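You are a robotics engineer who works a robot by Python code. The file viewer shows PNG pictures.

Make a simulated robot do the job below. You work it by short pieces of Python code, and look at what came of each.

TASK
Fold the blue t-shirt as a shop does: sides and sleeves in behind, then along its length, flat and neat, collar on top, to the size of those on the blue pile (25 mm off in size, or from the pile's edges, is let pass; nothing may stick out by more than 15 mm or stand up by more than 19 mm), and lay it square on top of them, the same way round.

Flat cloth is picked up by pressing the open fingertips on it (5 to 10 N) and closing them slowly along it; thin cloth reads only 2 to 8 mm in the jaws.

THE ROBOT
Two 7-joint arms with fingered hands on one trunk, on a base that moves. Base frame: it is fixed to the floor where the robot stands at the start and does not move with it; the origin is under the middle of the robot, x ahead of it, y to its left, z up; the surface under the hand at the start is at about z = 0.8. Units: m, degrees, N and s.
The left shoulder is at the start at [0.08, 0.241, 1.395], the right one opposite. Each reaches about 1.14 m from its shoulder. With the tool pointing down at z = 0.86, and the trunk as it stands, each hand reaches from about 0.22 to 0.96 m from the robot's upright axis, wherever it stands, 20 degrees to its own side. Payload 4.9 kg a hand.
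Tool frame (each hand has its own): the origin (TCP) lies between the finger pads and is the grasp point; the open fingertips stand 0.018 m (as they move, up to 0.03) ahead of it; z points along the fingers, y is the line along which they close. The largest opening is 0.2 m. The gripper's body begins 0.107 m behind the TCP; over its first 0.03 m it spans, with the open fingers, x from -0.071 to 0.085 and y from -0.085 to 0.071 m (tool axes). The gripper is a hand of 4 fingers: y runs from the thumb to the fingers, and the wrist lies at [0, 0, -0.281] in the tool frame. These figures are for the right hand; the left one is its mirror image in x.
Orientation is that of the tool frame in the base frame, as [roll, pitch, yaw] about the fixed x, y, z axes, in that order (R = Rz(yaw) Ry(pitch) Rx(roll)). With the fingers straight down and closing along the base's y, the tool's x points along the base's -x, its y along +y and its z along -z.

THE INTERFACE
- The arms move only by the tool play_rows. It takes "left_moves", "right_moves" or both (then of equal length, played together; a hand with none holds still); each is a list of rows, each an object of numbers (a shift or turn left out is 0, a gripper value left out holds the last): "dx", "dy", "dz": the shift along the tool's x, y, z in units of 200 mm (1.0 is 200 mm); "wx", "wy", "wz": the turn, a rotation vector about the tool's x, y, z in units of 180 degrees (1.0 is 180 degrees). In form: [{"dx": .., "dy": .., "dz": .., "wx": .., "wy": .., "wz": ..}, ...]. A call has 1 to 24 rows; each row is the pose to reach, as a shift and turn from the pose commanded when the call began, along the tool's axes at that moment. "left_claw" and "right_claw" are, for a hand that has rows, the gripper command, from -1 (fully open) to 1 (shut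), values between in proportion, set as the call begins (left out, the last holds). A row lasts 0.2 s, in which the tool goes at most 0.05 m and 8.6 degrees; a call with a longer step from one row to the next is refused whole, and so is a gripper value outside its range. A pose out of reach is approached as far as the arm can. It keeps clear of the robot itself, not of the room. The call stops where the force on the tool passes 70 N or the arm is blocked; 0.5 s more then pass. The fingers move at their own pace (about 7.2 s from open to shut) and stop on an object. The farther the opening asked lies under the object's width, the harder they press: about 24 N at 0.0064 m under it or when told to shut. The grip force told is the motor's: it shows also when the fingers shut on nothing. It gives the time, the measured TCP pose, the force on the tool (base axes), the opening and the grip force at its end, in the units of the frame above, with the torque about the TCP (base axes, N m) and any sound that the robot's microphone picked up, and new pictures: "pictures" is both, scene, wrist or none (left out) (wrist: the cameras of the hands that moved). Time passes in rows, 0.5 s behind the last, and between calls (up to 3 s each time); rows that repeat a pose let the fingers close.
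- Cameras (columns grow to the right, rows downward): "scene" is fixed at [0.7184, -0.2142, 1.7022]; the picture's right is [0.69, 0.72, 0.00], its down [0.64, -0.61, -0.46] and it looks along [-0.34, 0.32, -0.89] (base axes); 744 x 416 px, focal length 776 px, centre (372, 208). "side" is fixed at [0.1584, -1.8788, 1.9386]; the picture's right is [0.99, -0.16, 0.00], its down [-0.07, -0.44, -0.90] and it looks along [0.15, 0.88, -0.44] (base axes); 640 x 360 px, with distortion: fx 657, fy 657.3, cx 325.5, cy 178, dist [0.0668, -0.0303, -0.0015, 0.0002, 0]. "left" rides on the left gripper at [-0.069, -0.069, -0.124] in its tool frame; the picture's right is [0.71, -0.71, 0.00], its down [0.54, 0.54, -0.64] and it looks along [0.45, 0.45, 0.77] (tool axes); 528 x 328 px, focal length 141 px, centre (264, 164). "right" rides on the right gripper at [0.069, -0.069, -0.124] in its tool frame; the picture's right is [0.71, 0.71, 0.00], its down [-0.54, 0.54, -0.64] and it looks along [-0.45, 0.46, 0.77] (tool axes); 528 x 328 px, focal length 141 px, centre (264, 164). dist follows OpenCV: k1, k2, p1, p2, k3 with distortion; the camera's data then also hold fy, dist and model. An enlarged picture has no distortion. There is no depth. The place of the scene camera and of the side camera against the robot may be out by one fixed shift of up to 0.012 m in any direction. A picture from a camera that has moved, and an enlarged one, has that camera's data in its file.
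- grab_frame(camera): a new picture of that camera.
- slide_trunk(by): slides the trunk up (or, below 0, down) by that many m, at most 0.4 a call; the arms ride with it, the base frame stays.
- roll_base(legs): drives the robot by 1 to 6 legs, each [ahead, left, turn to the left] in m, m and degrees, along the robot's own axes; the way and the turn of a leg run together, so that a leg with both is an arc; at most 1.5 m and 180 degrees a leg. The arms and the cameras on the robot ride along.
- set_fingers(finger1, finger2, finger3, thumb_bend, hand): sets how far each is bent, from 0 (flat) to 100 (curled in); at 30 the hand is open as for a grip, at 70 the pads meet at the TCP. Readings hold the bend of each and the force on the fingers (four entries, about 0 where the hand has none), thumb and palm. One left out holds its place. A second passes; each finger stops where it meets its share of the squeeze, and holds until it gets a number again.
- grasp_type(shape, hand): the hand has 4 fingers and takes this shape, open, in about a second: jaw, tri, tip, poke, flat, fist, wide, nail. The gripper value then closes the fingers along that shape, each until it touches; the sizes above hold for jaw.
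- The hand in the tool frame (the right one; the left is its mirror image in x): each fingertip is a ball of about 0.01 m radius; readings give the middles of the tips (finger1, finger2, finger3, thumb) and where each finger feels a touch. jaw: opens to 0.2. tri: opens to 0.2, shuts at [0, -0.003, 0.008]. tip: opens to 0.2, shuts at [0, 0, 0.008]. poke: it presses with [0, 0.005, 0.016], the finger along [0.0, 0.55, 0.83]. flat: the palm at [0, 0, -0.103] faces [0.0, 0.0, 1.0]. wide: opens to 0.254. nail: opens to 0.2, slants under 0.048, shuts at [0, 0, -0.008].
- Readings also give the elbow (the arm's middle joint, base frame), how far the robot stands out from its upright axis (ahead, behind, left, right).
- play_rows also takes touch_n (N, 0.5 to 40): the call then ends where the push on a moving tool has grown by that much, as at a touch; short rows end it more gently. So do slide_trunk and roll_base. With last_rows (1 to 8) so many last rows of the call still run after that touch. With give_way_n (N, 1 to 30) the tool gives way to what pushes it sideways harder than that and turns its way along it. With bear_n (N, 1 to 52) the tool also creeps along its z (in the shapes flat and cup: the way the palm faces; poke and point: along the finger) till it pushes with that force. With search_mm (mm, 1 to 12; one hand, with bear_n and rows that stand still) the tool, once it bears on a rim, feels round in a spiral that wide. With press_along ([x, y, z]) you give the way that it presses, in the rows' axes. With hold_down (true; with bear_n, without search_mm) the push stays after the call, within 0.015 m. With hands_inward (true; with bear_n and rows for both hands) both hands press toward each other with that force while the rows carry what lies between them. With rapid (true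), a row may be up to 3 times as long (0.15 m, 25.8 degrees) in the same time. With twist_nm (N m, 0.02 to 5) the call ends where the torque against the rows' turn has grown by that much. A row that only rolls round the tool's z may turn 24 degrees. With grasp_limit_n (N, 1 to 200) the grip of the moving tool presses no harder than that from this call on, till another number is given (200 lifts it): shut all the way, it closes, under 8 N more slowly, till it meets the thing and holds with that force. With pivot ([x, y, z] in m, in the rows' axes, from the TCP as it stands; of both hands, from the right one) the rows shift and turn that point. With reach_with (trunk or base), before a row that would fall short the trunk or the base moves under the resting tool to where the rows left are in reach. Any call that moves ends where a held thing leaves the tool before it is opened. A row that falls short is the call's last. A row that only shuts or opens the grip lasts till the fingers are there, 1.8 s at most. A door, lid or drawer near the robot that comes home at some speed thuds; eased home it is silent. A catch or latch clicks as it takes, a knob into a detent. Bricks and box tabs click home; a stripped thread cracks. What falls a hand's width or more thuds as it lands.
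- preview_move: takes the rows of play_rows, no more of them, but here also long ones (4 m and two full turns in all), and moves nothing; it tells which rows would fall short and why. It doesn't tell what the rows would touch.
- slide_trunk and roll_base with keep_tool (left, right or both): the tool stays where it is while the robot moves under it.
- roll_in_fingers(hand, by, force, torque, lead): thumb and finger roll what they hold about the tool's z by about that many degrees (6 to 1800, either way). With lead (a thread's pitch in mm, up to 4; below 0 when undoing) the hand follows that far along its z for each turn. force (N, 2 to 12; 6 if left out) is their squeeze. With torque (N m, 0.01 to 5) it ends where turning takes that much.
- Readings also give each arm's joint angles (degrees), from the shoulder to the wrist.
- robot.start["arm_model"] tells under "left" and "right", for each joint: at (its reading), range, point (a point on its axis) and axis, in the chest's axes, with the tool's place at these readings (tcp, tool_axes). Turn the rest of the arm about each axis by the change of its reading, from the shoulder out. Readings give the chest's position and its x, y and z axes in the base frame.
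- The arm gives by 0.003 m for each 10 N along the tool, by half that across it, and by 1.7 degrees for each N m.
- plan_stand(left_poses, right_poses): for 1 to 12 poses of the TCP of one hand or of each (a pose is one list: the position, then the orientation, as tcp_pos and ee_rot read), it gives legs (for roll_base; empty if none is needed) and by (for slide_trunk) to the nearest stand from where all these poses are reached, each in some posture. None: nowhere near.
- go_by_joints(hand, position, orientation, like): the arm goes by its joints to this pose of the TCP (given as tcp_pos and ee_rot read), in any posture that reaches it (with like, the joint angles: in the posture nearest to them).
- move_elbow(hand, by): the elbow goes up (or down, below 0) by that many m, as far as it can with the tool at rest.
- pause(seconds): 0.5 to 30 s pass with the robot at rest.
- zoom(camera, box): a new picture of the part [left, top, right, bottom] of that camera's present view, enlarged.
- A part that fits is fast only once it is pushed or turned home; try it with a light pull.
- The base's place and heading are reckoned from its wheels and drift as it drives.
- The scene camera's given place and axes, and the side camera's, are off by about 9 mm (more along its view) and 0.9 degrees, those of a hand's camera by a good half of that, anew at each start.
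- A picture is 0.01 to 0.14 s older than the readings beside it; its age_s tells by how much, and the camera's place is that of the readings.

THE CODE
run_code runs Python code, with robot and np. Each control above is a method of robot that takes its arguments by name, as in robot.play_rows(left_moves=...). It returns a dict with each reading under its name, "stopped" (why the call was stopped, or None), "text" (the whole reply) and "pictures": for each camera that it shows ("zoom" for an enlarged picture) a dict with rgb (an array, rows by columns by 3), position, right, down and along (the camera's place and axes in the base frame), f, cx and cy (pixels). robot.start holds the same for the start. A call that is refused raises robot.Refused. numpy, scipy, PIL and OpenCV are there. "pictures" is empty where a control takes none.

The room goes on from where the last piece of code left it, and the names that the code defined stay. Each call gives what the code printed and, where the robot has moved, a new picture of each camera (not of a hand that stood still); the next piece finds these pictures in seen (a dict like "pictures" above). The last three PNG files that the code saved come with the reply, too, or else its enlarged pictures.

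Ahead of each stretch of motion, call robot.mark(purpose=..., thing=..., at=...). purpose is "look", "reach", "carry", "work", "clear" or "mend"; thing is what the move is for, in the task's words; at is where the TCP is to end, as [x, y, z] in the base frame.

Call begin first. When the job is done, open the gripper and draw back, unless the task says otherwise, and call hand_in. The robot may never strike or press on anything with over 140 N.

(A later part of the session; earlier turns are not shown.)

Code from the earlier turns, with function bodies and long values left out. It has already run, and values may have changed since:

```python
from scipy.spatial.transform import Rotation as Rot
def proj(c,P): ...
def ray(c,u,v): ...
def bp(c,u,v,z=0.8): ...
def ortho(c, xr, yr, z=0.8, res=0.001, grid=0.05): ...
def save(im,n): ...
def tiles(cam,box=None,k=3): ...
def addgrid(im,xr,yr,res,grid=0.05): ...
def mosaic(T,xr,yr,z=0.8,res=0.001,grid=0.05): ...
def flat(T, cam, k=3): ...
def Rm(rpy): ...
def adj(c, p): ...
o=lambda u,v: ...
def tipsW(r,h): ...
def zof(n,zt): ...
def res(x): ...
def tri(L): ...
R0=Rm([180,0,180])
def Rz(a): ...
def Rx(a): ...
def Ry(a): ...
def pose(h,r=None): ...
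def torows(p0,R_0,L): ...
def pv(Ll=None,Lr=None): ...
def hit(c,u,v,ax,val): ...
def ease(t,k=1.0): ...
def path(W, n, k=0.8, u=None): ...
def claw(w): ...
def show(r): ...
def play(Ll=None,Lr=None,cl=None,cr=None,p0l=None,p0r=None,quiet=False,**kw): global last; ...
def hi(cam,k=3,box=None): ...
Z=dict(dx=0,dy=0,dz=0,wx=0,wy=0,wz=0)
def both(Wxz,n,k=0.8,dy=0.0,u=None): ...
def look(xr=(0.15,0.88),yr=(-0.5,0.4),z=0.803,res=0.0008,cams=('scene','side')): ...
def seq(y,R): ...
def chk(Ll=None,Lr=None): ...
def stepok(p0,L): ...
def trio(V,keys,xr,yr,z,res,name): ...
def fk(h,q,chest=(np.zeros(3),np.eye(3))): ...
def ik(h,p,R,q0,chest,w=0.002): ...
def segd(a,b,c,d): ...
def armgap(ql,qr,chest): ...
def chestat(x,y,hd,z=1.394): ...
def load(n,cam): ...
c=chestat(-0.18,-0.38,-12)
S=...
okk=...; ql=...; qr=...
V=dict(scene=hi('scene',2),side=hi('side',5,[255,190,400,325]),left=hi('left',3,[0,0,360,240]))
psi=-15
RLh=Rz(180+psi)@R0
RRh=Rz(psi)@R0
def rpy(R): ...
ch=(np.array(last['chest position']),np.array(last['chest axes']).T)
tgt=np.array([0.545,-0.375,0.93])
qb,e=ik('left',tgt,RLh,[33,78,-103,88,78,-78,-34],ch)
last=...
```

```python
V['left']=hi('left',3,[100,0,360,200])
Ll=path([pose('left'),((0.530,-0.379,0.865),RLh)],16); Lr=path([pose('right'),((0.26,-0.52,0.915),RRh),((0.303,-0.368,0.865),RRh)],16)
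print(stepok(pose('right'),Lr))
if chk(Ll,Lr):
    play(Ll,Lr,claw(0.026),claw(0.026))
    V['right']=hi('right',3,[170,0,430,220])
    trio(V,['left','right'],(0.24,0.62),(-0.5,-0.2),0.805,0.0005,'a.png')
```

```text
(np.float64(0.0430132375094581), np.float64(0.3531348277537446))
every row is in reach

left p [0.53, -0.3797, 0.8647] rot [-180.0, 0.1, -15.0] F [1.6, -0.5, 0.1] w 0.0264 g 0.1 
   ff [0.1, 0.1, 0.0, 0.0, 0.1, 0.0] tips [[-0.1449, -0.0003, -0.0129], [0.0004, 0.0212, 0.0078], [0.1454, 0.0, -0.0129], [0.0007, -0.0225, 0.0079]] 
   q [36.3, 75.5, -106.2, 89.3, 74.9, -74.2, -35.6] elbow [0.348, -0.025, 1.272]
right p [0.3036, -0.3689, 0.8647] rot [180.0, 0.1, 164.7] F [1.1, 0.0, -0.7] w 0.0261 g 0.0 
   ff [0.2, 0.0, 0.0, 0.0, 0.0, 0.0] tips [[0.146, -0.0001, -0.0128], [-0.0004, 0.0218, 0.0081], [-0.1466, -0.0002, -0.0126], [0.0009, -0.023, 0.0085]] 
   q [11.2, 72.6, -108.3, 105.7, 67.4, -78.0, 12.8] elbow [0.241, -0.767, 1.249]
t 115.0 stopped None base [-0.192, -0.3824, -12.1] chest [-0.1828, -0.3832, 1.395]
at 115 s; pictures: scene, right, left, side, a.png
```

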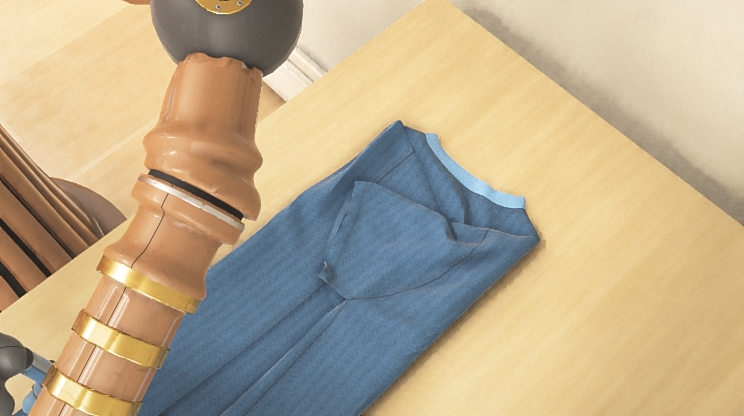

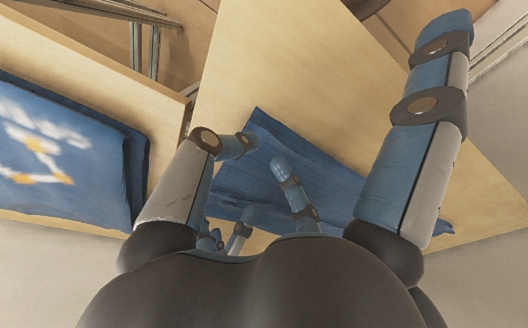

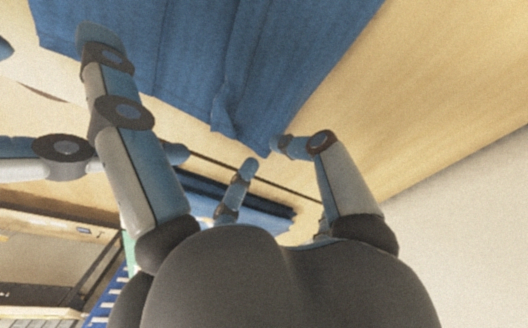

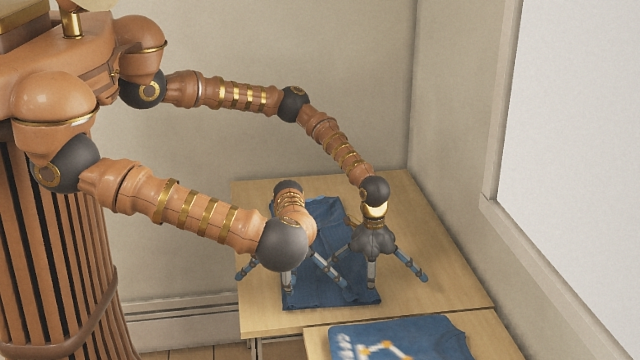

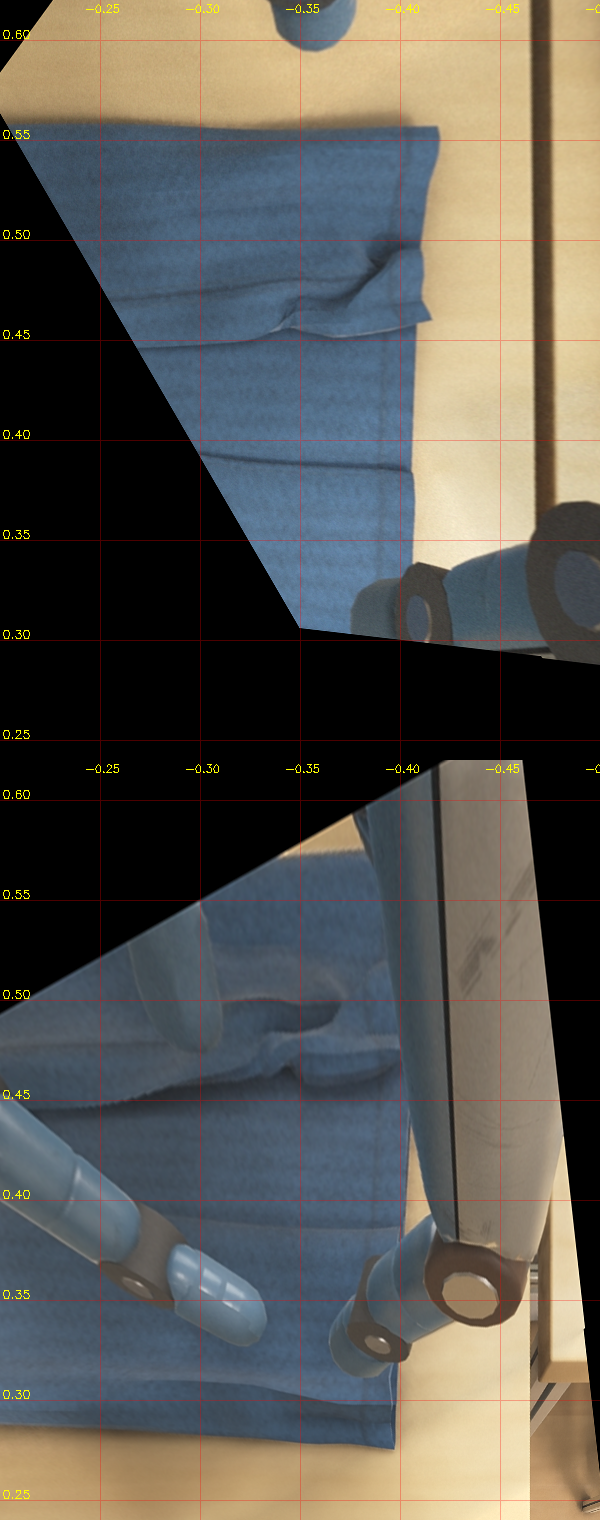

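```python
pL=np.array([0.531,-0.382,0.8235]); pR=np.array([0.303,-0.3695,0.8235])
play(path([pose('left'),(pL,RLh)],4),path([pose('right'),(pR,RRh)],4),quiet=True)
last=robot.play_rows(left_moves=[Z]*5,right_moves=[Z]*5,bear_n=7); show(last)
ok=all(last[h+'_wrist_force'][2]>3.5 and last[h+'_tcp_pos'][2]<0.826 for h in('left','right'))
if ok:
    robot.mark(purpose='work',thing='blue t-shirt: pinch the hem corners and fold it along its length',at=[0.531,-0.382,0.82])
    last=robot.play_rows(left_moves=[Z]*2,right_moves=[Z]*2,bear_n=7,left_claw=1,right_claw=1); show(last)
    pl,Rl=pose('left'); pr,Rr=pose('right')
    play(path([(pl,Rl),(pl+[0.001,0.004,0.06],RLh)],5),path([(pr,Rr),(pr+[-0.001,0.004,0.06],RRh)],5))
    a=robot.zoom(camera='left',box=[170,70,370,210]); b=robot.zoom(camera='right',box=[170,70,370,210]); c=robot.zoom(camera='side',box=[265,250,405,330])
```

```text
left p [0.5308, -0.3824, 0.8222] rot [179.7, -0.2, -15.0] F [-0.8, -0.3, 8.0] w 0.0257 g 0.0 
   ff [0.0, 0.0, 0.0, 0.0, 0.0, 0.0] tips [[-0.1449, -0.0003, -0.0129], [0.0004, 0.0212, 0.0078], [0.1454, 0.0, -0.0129], [0.0007, -0.0225, 0.0079]] 
   q [35.3, 72.1, -107.5, 85.4, 72.5, -71.5, -37.1] elbow [0.343, -0.035, 1.246]
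right p [0.3028, -0.369, 0.8224] rot [-179.9, 0.1, 165.2] F [0.4, 0.1, 7.9] w 0.0251 g 0.0 
   ff [0.1, 0.0, 0.0, 0.1, 0.0, 0.1] tips [[0.146, -0.0001, -0.0128], [-0.0004, 0.0218, 0.0081], [-0.1466, -0.0002, -0.0126], [-0.0011, -0.0217, 0.0081]] 
   q [10.4, 70.1, -111.0, 102.0, 65.0, -75.0, 11.3] elbow [0.235, -0.759, 1.229]
t 117.8 stopped None base [-0.192, -0.3824, -12.1] chest [-0.1844, -0.3829, 1.395]
left p [0.5312, -0.3819, 0.8233] rot [179.7, -0.2, -15.0] F [-0.8, -0.4, 5.8] w 0.0 g 23.9 
   ff [0.0, 0.0, 0.0, 0.1, 0.1, 0.0] tips [[-0.1282, 0.0001, -0.0014], [0.0003, 0.0094, 0.0082], [0.1288, 0.0001, -0.0011], [-0.0002, -0.0095, 0.0099]] 
   q [35.3, 72.2, -107.4, 85.5, 72.5, -71.6, -37.1] elbow [0.343, -0.035, 1.246]
right p [0.3034, -0.3692, 0.8235] rot [180.0, 0.1, 165.2] F [1.4, 0.6, 6.1] w 0.0 g 23.9 
   ff [0.1, 0.0, 0.0, 0.0, 0.1, 0.0] tips [[0.129, 0.0003, -0.0011], [0.0006, 0.0106, 0.0078], [-0.129, 0.0001, -0.0005], [0.0002, -0.0078, 0.0084]] 
   q [10.5, 70.2, -111.0, 102.2, 65.0, -75.1, 11.3] elbow [0.235, -0.76, 1.229]
t 119.9 stopped None base [-0.192, -0.3824, -12.1] chest [-0.1839, -0.3829, 1.3949]
left p [0.5314, -0.3779, 0.881] rot [180.0, 0.1, -15.0] F [0.9, 0.6, 0.2] w 0.0 g 24.1 
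   ff [0.1, 0.0, 0.0, 0.0, 0.0, 0.0] tips [[-0.1163, 0.0, 0.0057], [0.0003, 0.0094, 0.0082], [0.116, -0.0003, 0.0061], [-0.0002, -0.0095, 0.0099]] 
   q [36.9, 76.3, -105.0, 90.3, 75.6, -75.5, -35.6] elbow [0.348, -0.021, 1.279]
right p [0.3024, -0.3651, 0.882] rot [-179.9, 0.1, 165.2] F [0.2, 0.9, -1.9] w 0.0 g 24.2 
   ff [0.1, 0.0, 0.0, 0.0, 0.1, 0.0] tips [[0.1167, 0.0003, 0.0065], [0.0013, 0.0106, 0.0083], [-0.115, -0.0007, 0.0059], [0.0002, -0.0078, 0.0084]] 
   q [10.8, 73.8, -107.2, 106.7, 68.8, -79.1, 13.1] elbow [0.245, -0.766, 1.259]
t 121.4 stopped None base [-0.192, -0.3824, -12.1] chest [-0.1829, -0.3827, 1.3951]
at 122 s; pictures: scene, right, left, side, 433_zoom.png, 434_zoom.png, 435_zoom.png
```

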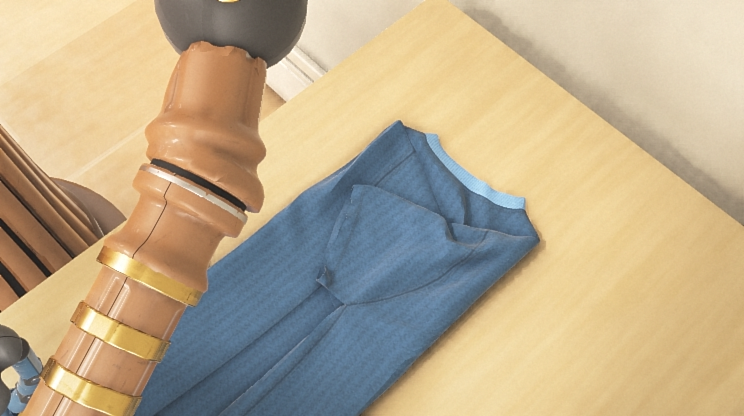

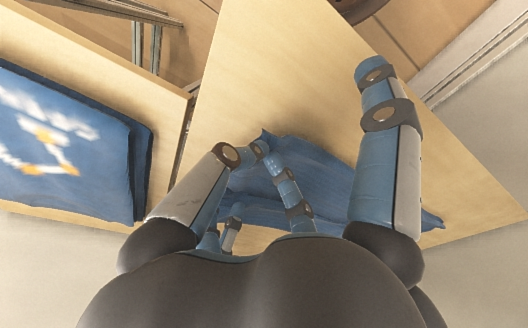

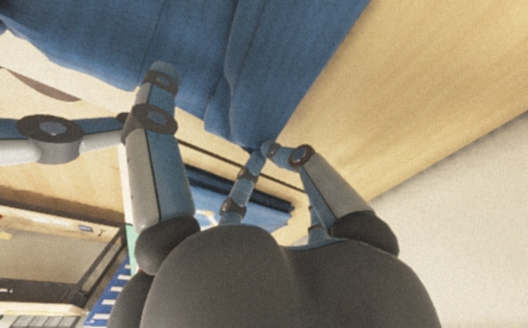

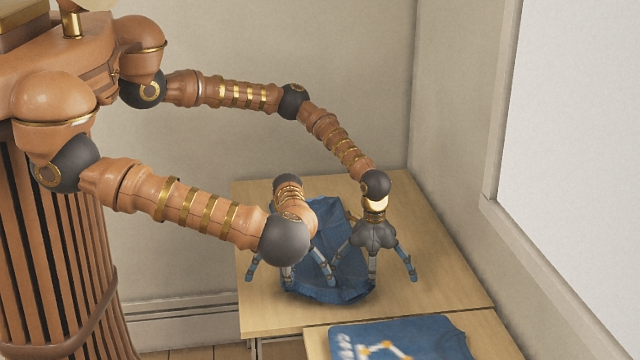

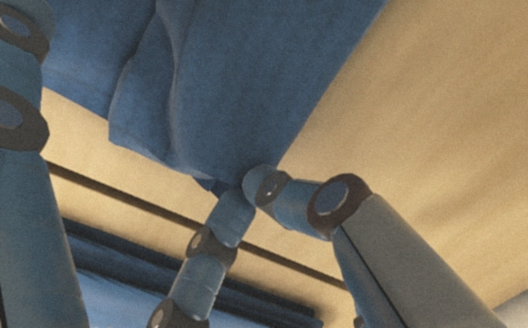

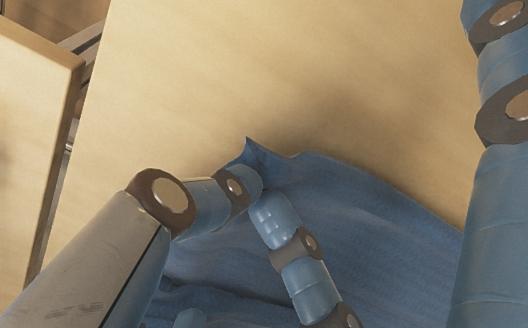

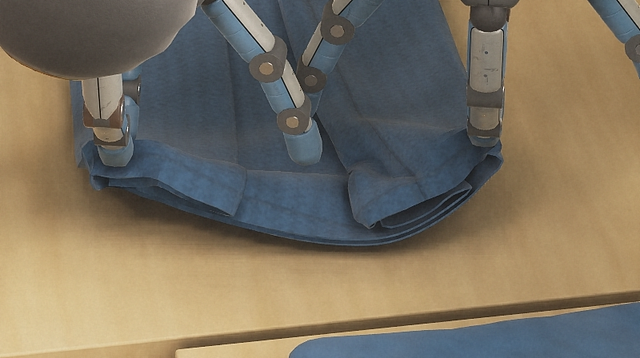

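```python
XL,XR=0.540,0.300
def both3(W,n,k=0.8,u=None,dyl=-0.006):
    Ll=path([pose('left')]+[((XL,y+dyl,z),Rx(a)@RLh) for y,z,a in W],n,k,u)
    Lr=path([pose('right')]+[((XR,y-dyl,z),Rx(a)@RRh) for y,z,a in W],n,k,u)
    return Ll,Lr
Ll,Lr=both3([(-0.42,0.99,0),(-0.53,1.09,0)],18,k=0.9,dyl=-0.004)
if chk(Ll,Lr):
    play(Ll,Lr)
    V=look(xr=(0.2,0.66),yr=(-0.55,0.15),res=0.0007)
    save(V['side']['rgb'][640:,840:2000],'h_side.png')
```

```text
every row is in reach

left p [0.5399, -0.5349, 1.0899] rot [-179.8, -0.3, -15.0] F [0.4, -0.8, -0.2] w 0.0 g 23.6 
   ff [0.0, 0.1, 0.1, 0.0, 0.1, 0.0] tips [[-0.1163, 0.0, 0.0057], [0.0003, 0.0094, 0.0082], [0.116, -0.0003, 0.0061], [-0.0002, -0.0095, 0.0099]] 
   q [20.1, 88.5, -90.8, 83.4, 88.0, -88.9, -29.5] elbow [0.388, -0.144, 1.383]
right p [0.2994, -0.5267, 1.0896] rot [179.9, -0.3, 164.9] F [0.5, 0.7, -1.2] w 0.0 g 23.9 
   ff [0.0, 0.0, 0.0, 0.0, 0.0, 0.0] tips [[0.1167, 0.0003, 0.0065], [0.0013, 0.0106, 0.0083], [-0.115, -0.0007, 0.0059], [0.0002, -0.0078, 0.0084]] 
   q [33.2, 88.5, -92.2, 125.2, 87.5, -89.0, 5.0] elbow [0.18, -0.925, 1.382]
t 128.0 stopped None base [-0.192, -0.3824, -12.1] chest [-0.1827, -0.3848, 1.3949]
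at 128 s; pictures: scene, right, left, side, o_scene.png, o_side.png, h_side.png
```

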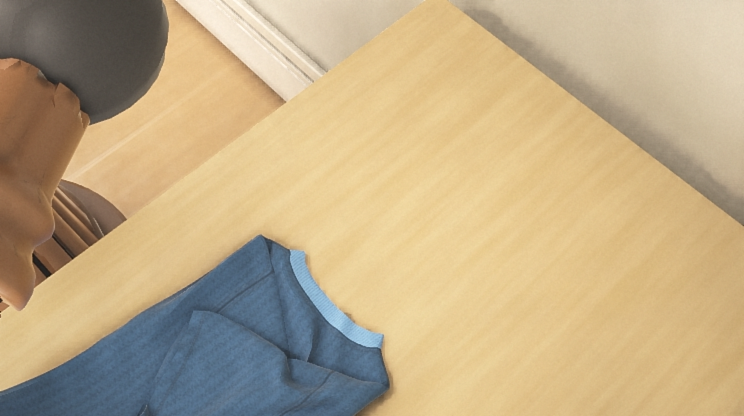

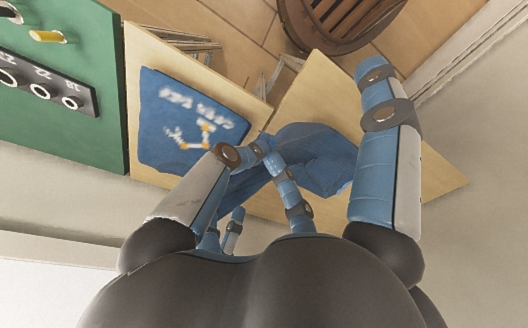

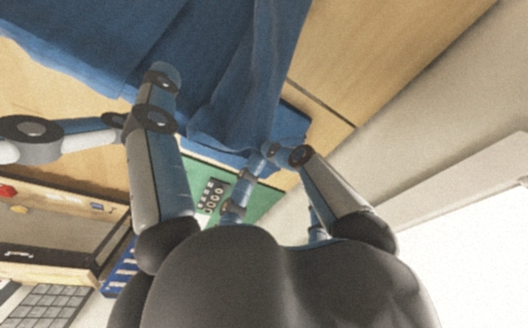

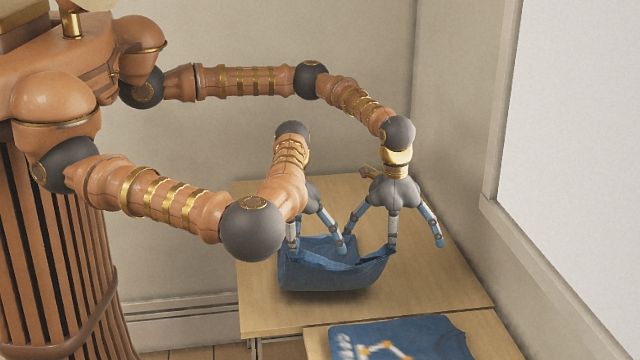

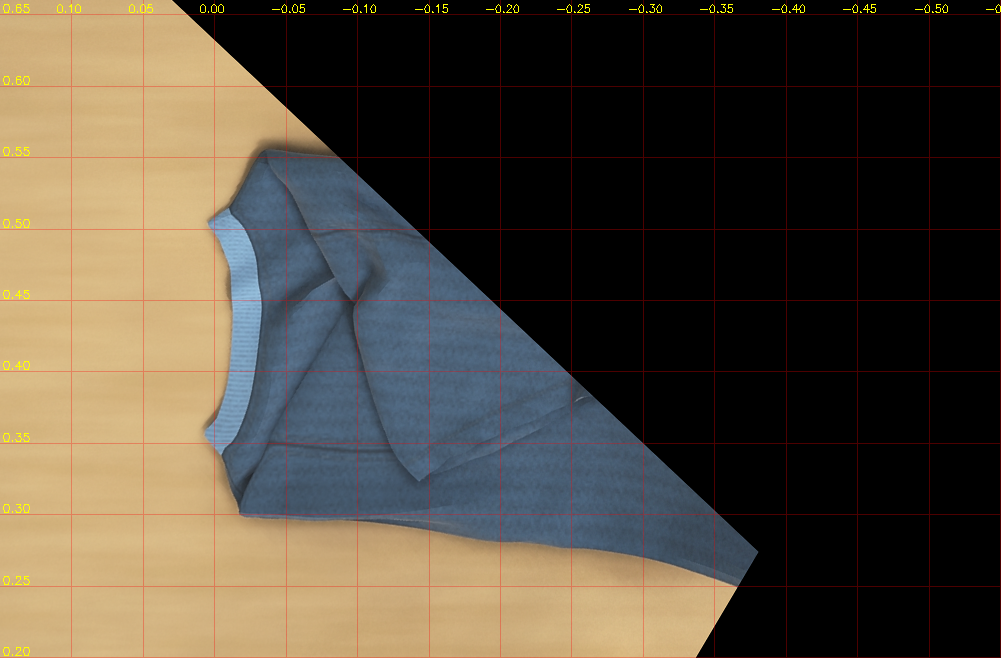

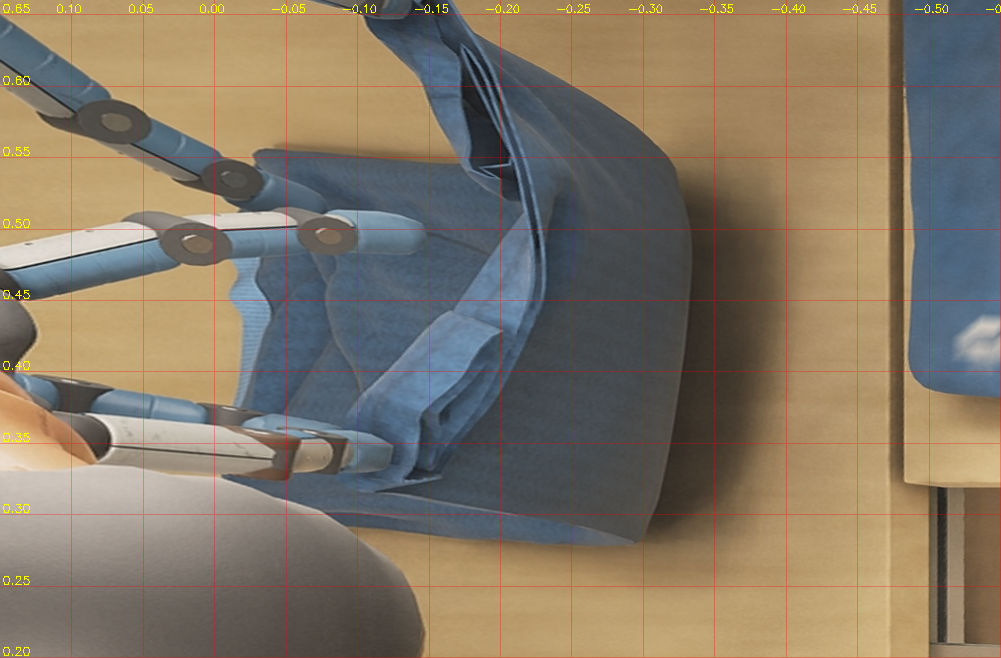

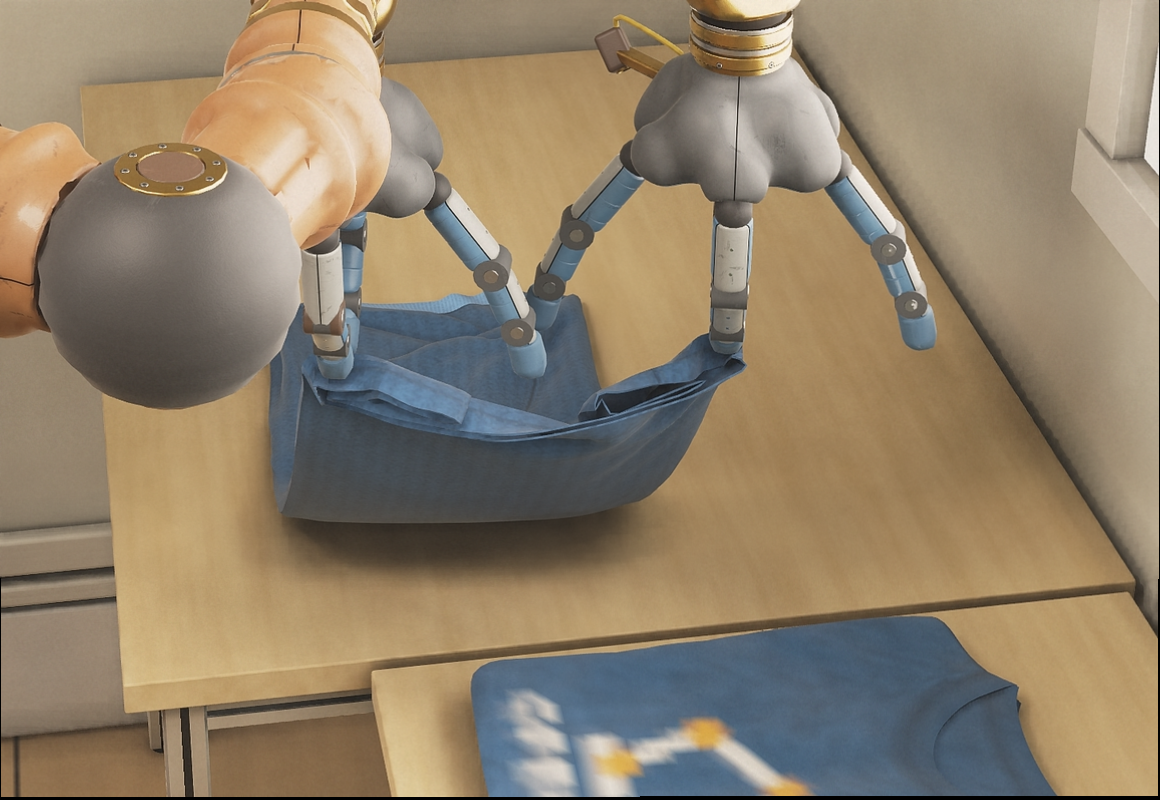

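```python
XL,XR=0.545,0.303
Ll,Lr=both3([(-0.44,1.085,0),(-0.34,1.062,0),(-0.21,0.962,0),(-0.082,0.856,0)],24,k=0.8,dyl=-0.003)
if chk(Ll,Lr):
    play(Ll,Lr)
    V=look(xr=(0.2,0.66),yr=(-0.5,0.15),z=0.812,res=0.0007)
    save(V['side']['rgb'][640:,840:2000],'h_side.png')
```

```text
every row is in reach

left p [0.5443, -0.0852, 0.8566] rot [-180.0, 0.3, -15.0] F [0.7, -1.1, 0.5] w 0.0 g 24.4 
   ff [0.1, 0.0, 0.0, 0.0, 0.0, 0.0] tips [[-0.1163, 0.0, 0.0057], [0.0003, 0.0094, 0.0082], [0.116, -0.0003, 0.0061], [-0.0002, -0.0095, 0.0099]] 
   q [64.9, 76.3, -108.7, 92.2, 74.8, -72.6, -60.8] elbow [0.232, 0.155, 1.277]
right p [0.3043, -0.0776, 0.855] rot [179.9, 0.3, 164.9] F [0.3, -1.2, 0.6] w 0.0 g 24.3 
   ff [0.1, 0.1, 0.0, 0.0, 0.0, 0.1] tips [[0.1167, 0.0003, 0.0065], [0.0013, 0.0106, 0.0083], [-0.115, -0.0007, 0.0059], [0.0002, -0.0078, 0.0084]] 
   q [-29.0, 72.3, -98.8, 66.5, 76.2, -75.1, 11.6] elbow [0.231, -0.474, 1.253]
t 133.9 stopped None base [-0.192, -0.3824, -12.1] chest [-0.1833, -0.3793, 1.3948]
at 134 s; pictures: scene, right, left, side, o_scene.png, o_side.png, h_side.png
```

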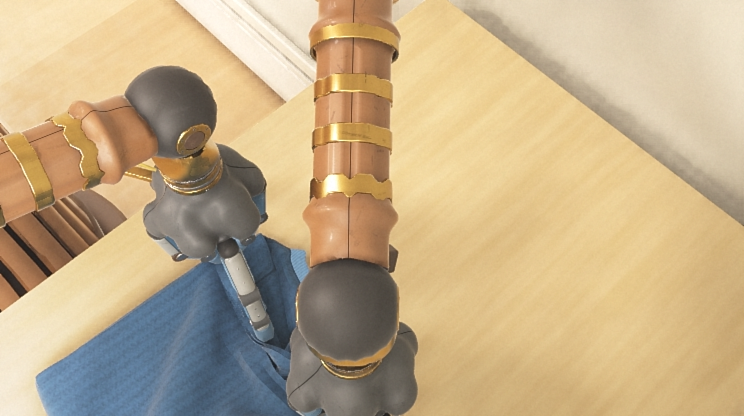

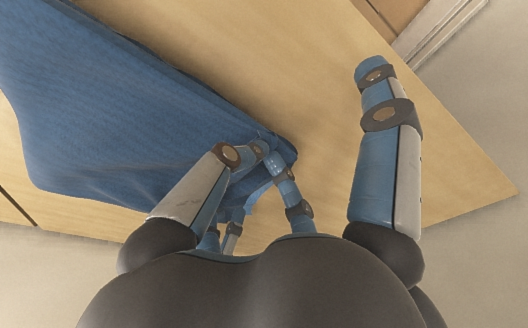

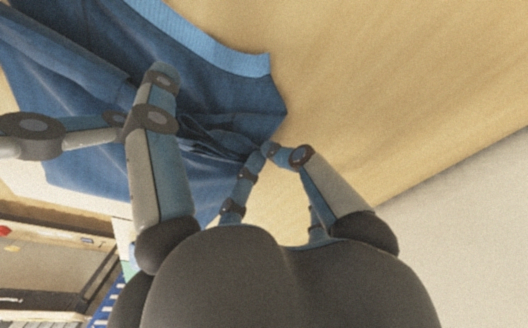

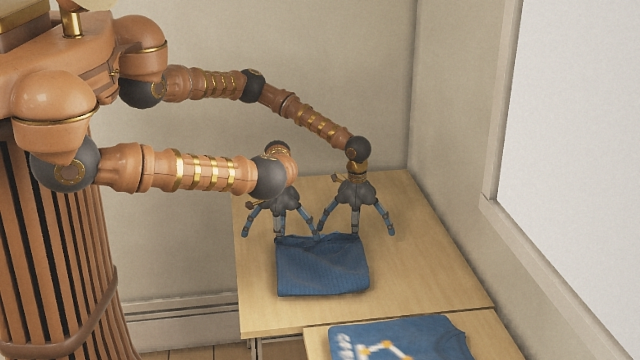

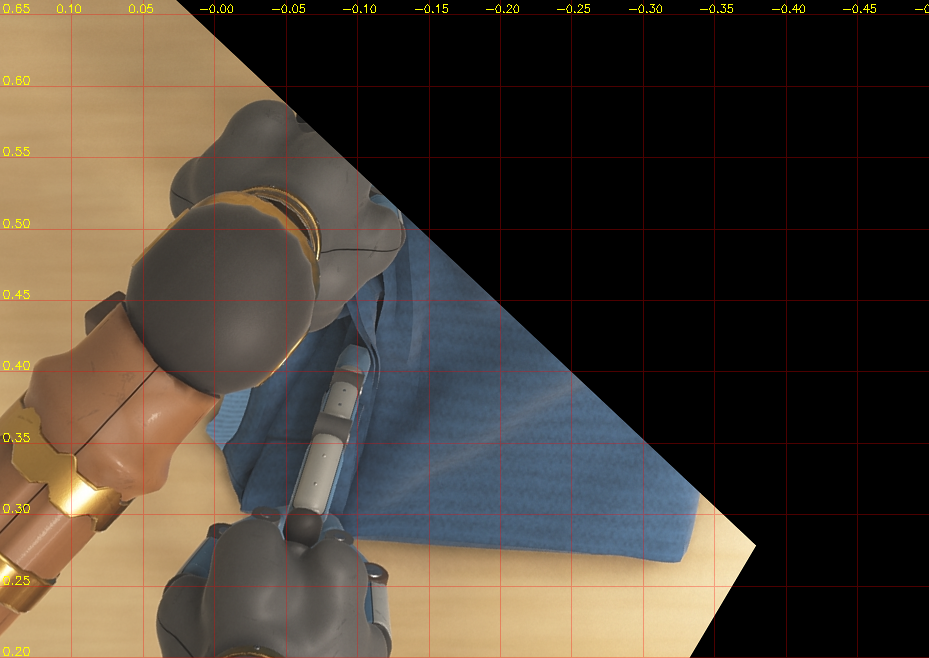

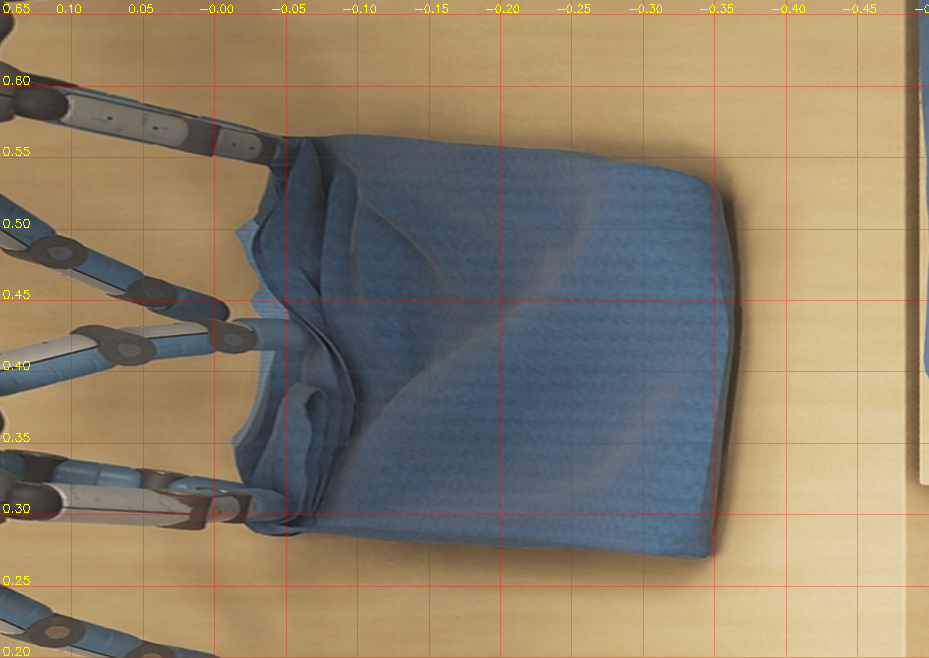

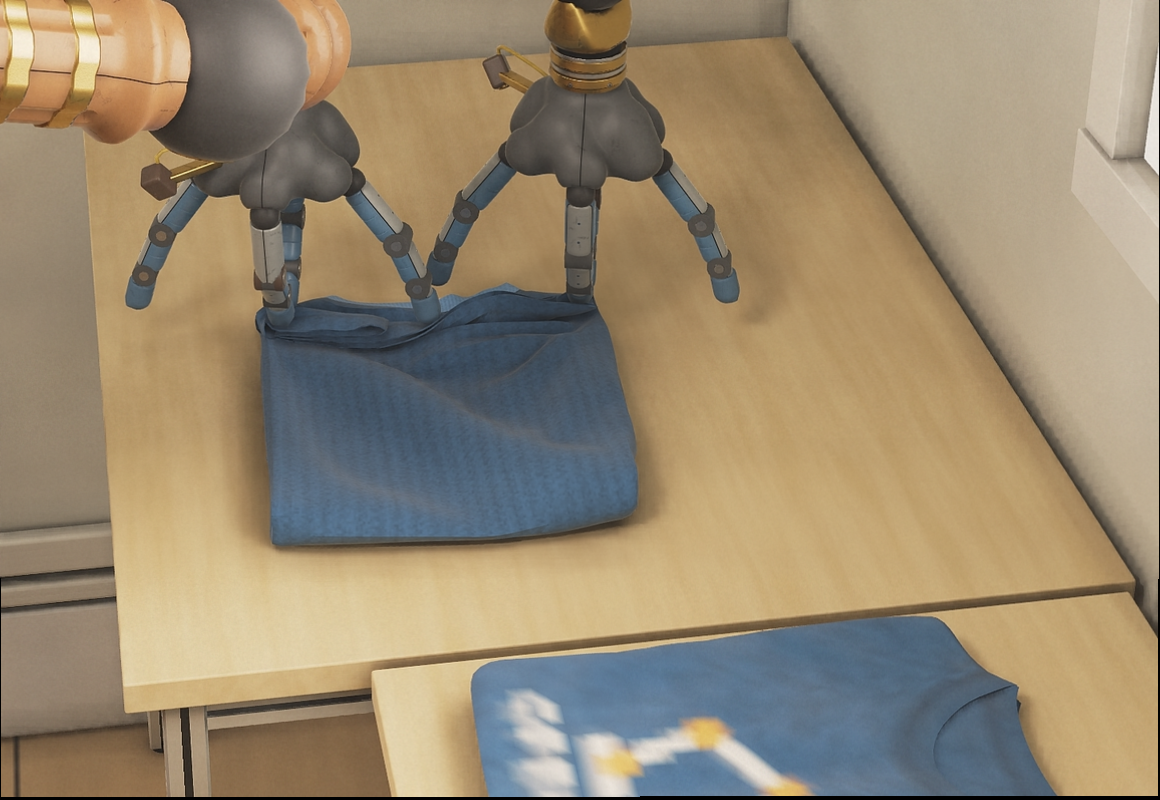

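```python
V['left']=hi('left',3,[0,0,330,250]); V['right']=hi('right',3,[0,0,330,250])
save(V['left']['rgb'][:750,:1000],'a.png'); save(V['right']['rgb'][:750,:1000],'b.png')
trio(V,['left','right'],(0.22,0.62),(-0.42,0.08),0.812,0.0006,'c.png')
```

```text
at 134 s; pictures: a.png, b.png, c.png
```

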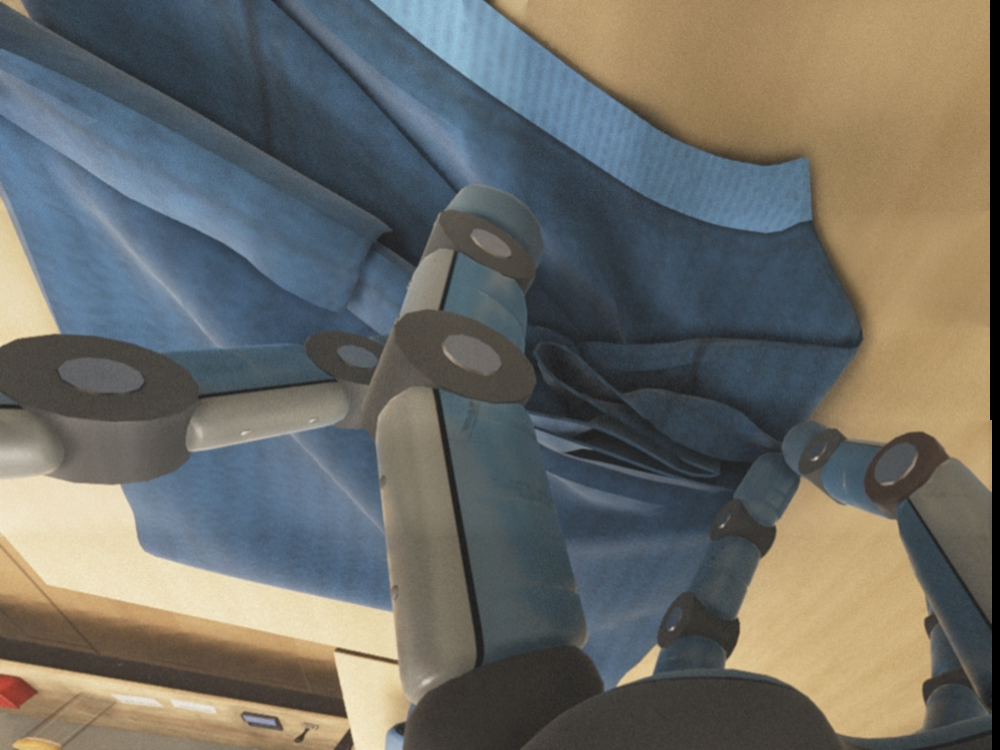

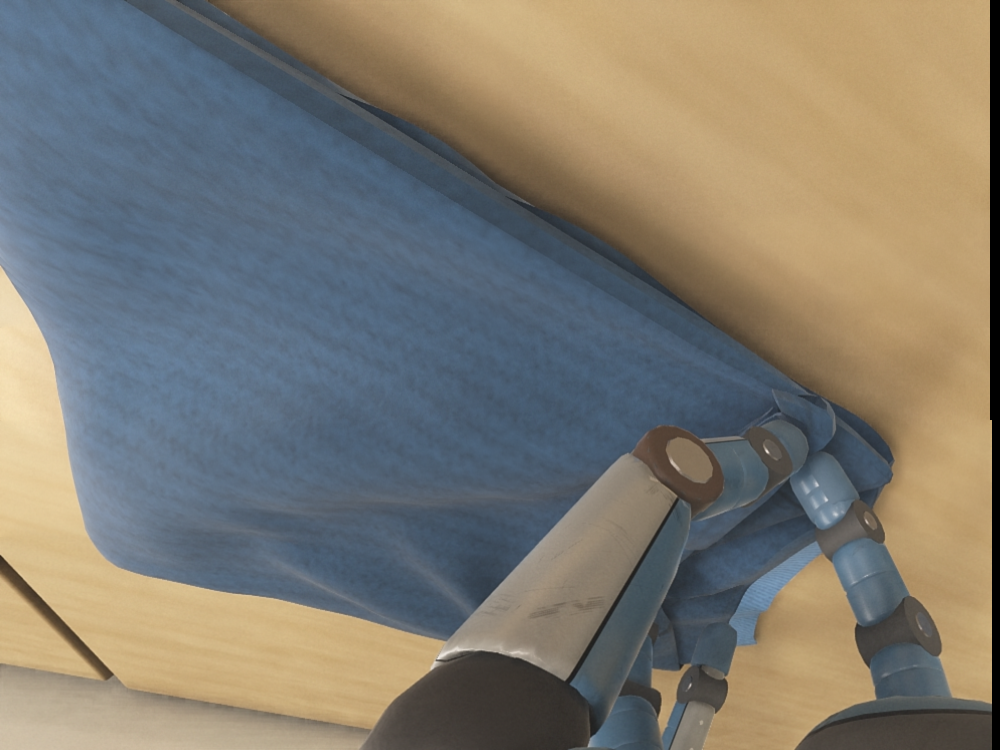

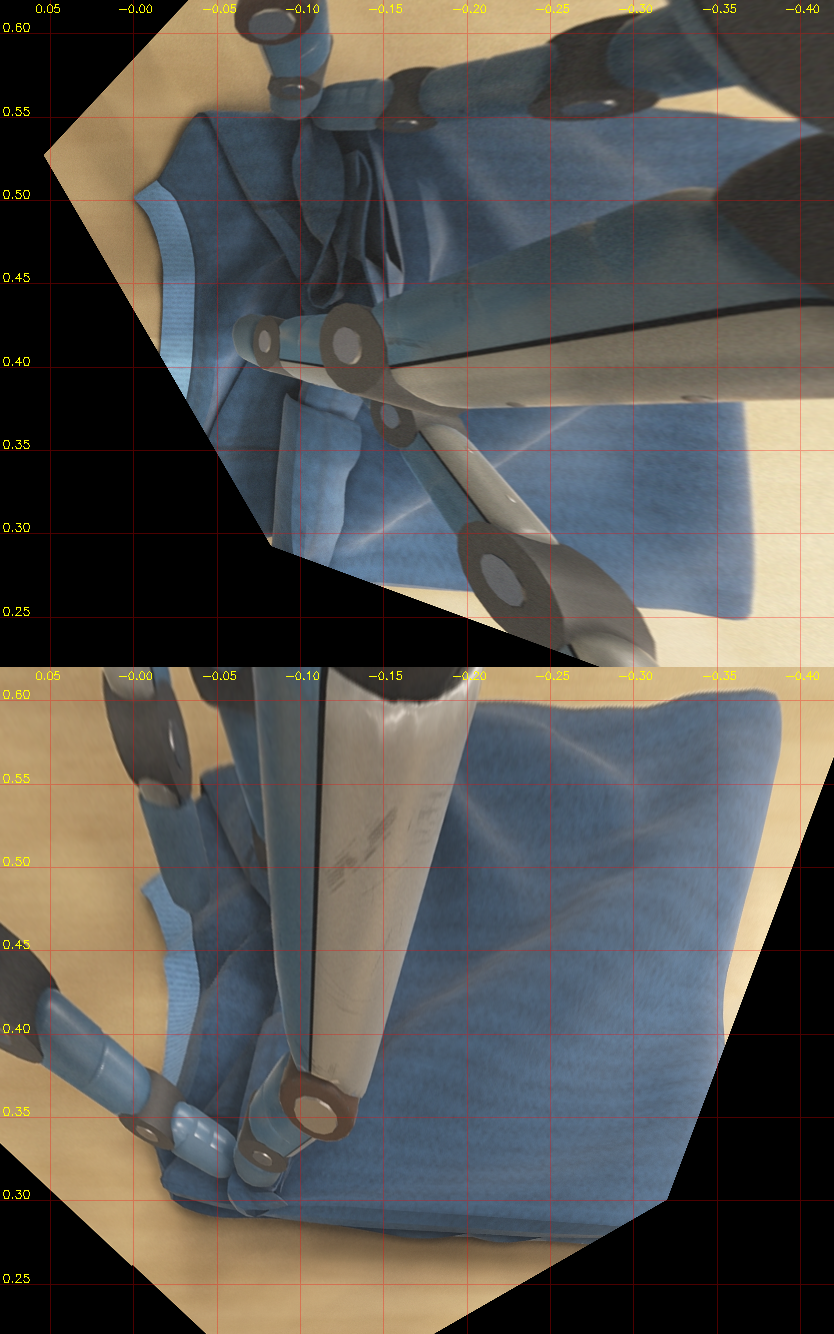

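```python
robot.mark(purpose='clear',thing='blue t-shirt: let go of the hem',at=[0.53,-0.17,0.91])
pl,Rl=pose('left'); pr,Rr=pose('right')
a_=pl+[0,0.008,-0.007]; b_=pr+[0.002,0.006,-0.007]
Ll=[(pl+[0,0.004,-0.004],RLh)]+[(a_,RLh)]*4+path([(a_,RLh),(a_+[0,0.002,0.04],RLh),((0.535,-0.14,0.925),RLh)],8)
Lr=[(pr+[0.001,0.003,-0.004],RRh)]+[(b_,RRh)]*4+path([(b_,RRh),(b_+[0,0.002,0.04],RRh),((0.30,-0.14,0.925),RRh)],8)
if chk(Ll,Lr):
    play(Ll,Lr,claw(0.03),claw(0.03))
    V=look(xr=(0.2,0.66),yr=(-0.45,0.1),z=0.815,res=0.0006,cams=('side','right'))
    save(V['side']['rgb'][850:1300,1000:1600].repeat(2,0).repeat(2,1),'h_side.png')
```

```text
every row is in reach

left p [0.5346, -0.1397, 0.925] rot [179.7, 0.0, -15.0] F [0.3, -0.7, 0.2] w 0.0297 g 0.1 
   ff [0.0, 0.0, 0.0, 0.1, 0.1, 0.0] tips [[-0.1458, 0.0001, -0.0123], [0.0001, 0.0247, 0.0078], [0.1461, 0.0001, -0.0133], [0.0003, -0.0246, 0.0075]] 
   q [62.8, 80.1, -104.6, 99.7, 77.4, -77.3, -53.2] elbow [0.249, 0.149, 1.307]
right p [0.3011, -0.1413, 0.9253] rot [-179.8, -0.4, 164.9] F [-0.3, 0.0, 0.1] w 0.0297 g 0.1 
   ff [0.0, 0.0, 0.1, 0.1, 0.1, 0.0] tips [[0.1442, 0.0005, -0.0113], [0.0, 0.0244, 0.0078], [-0.145, 0.0, -0.0124], [-0.0002, -0.0252, 0.0078]] 
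   q [-18.1, 76.4, -97.8, 83.2, 77.4, -80.8, 16.0] elbow [0.264, -0.55, 1.284]
t 137.6 stopped None base [-0.192, -0.3824, -12.1] chest [-0.1831, -0.38, 1.3942]
at 138 s; pictures: scene, right, left, side, o_side.png, o_right.png, h_side.png
```

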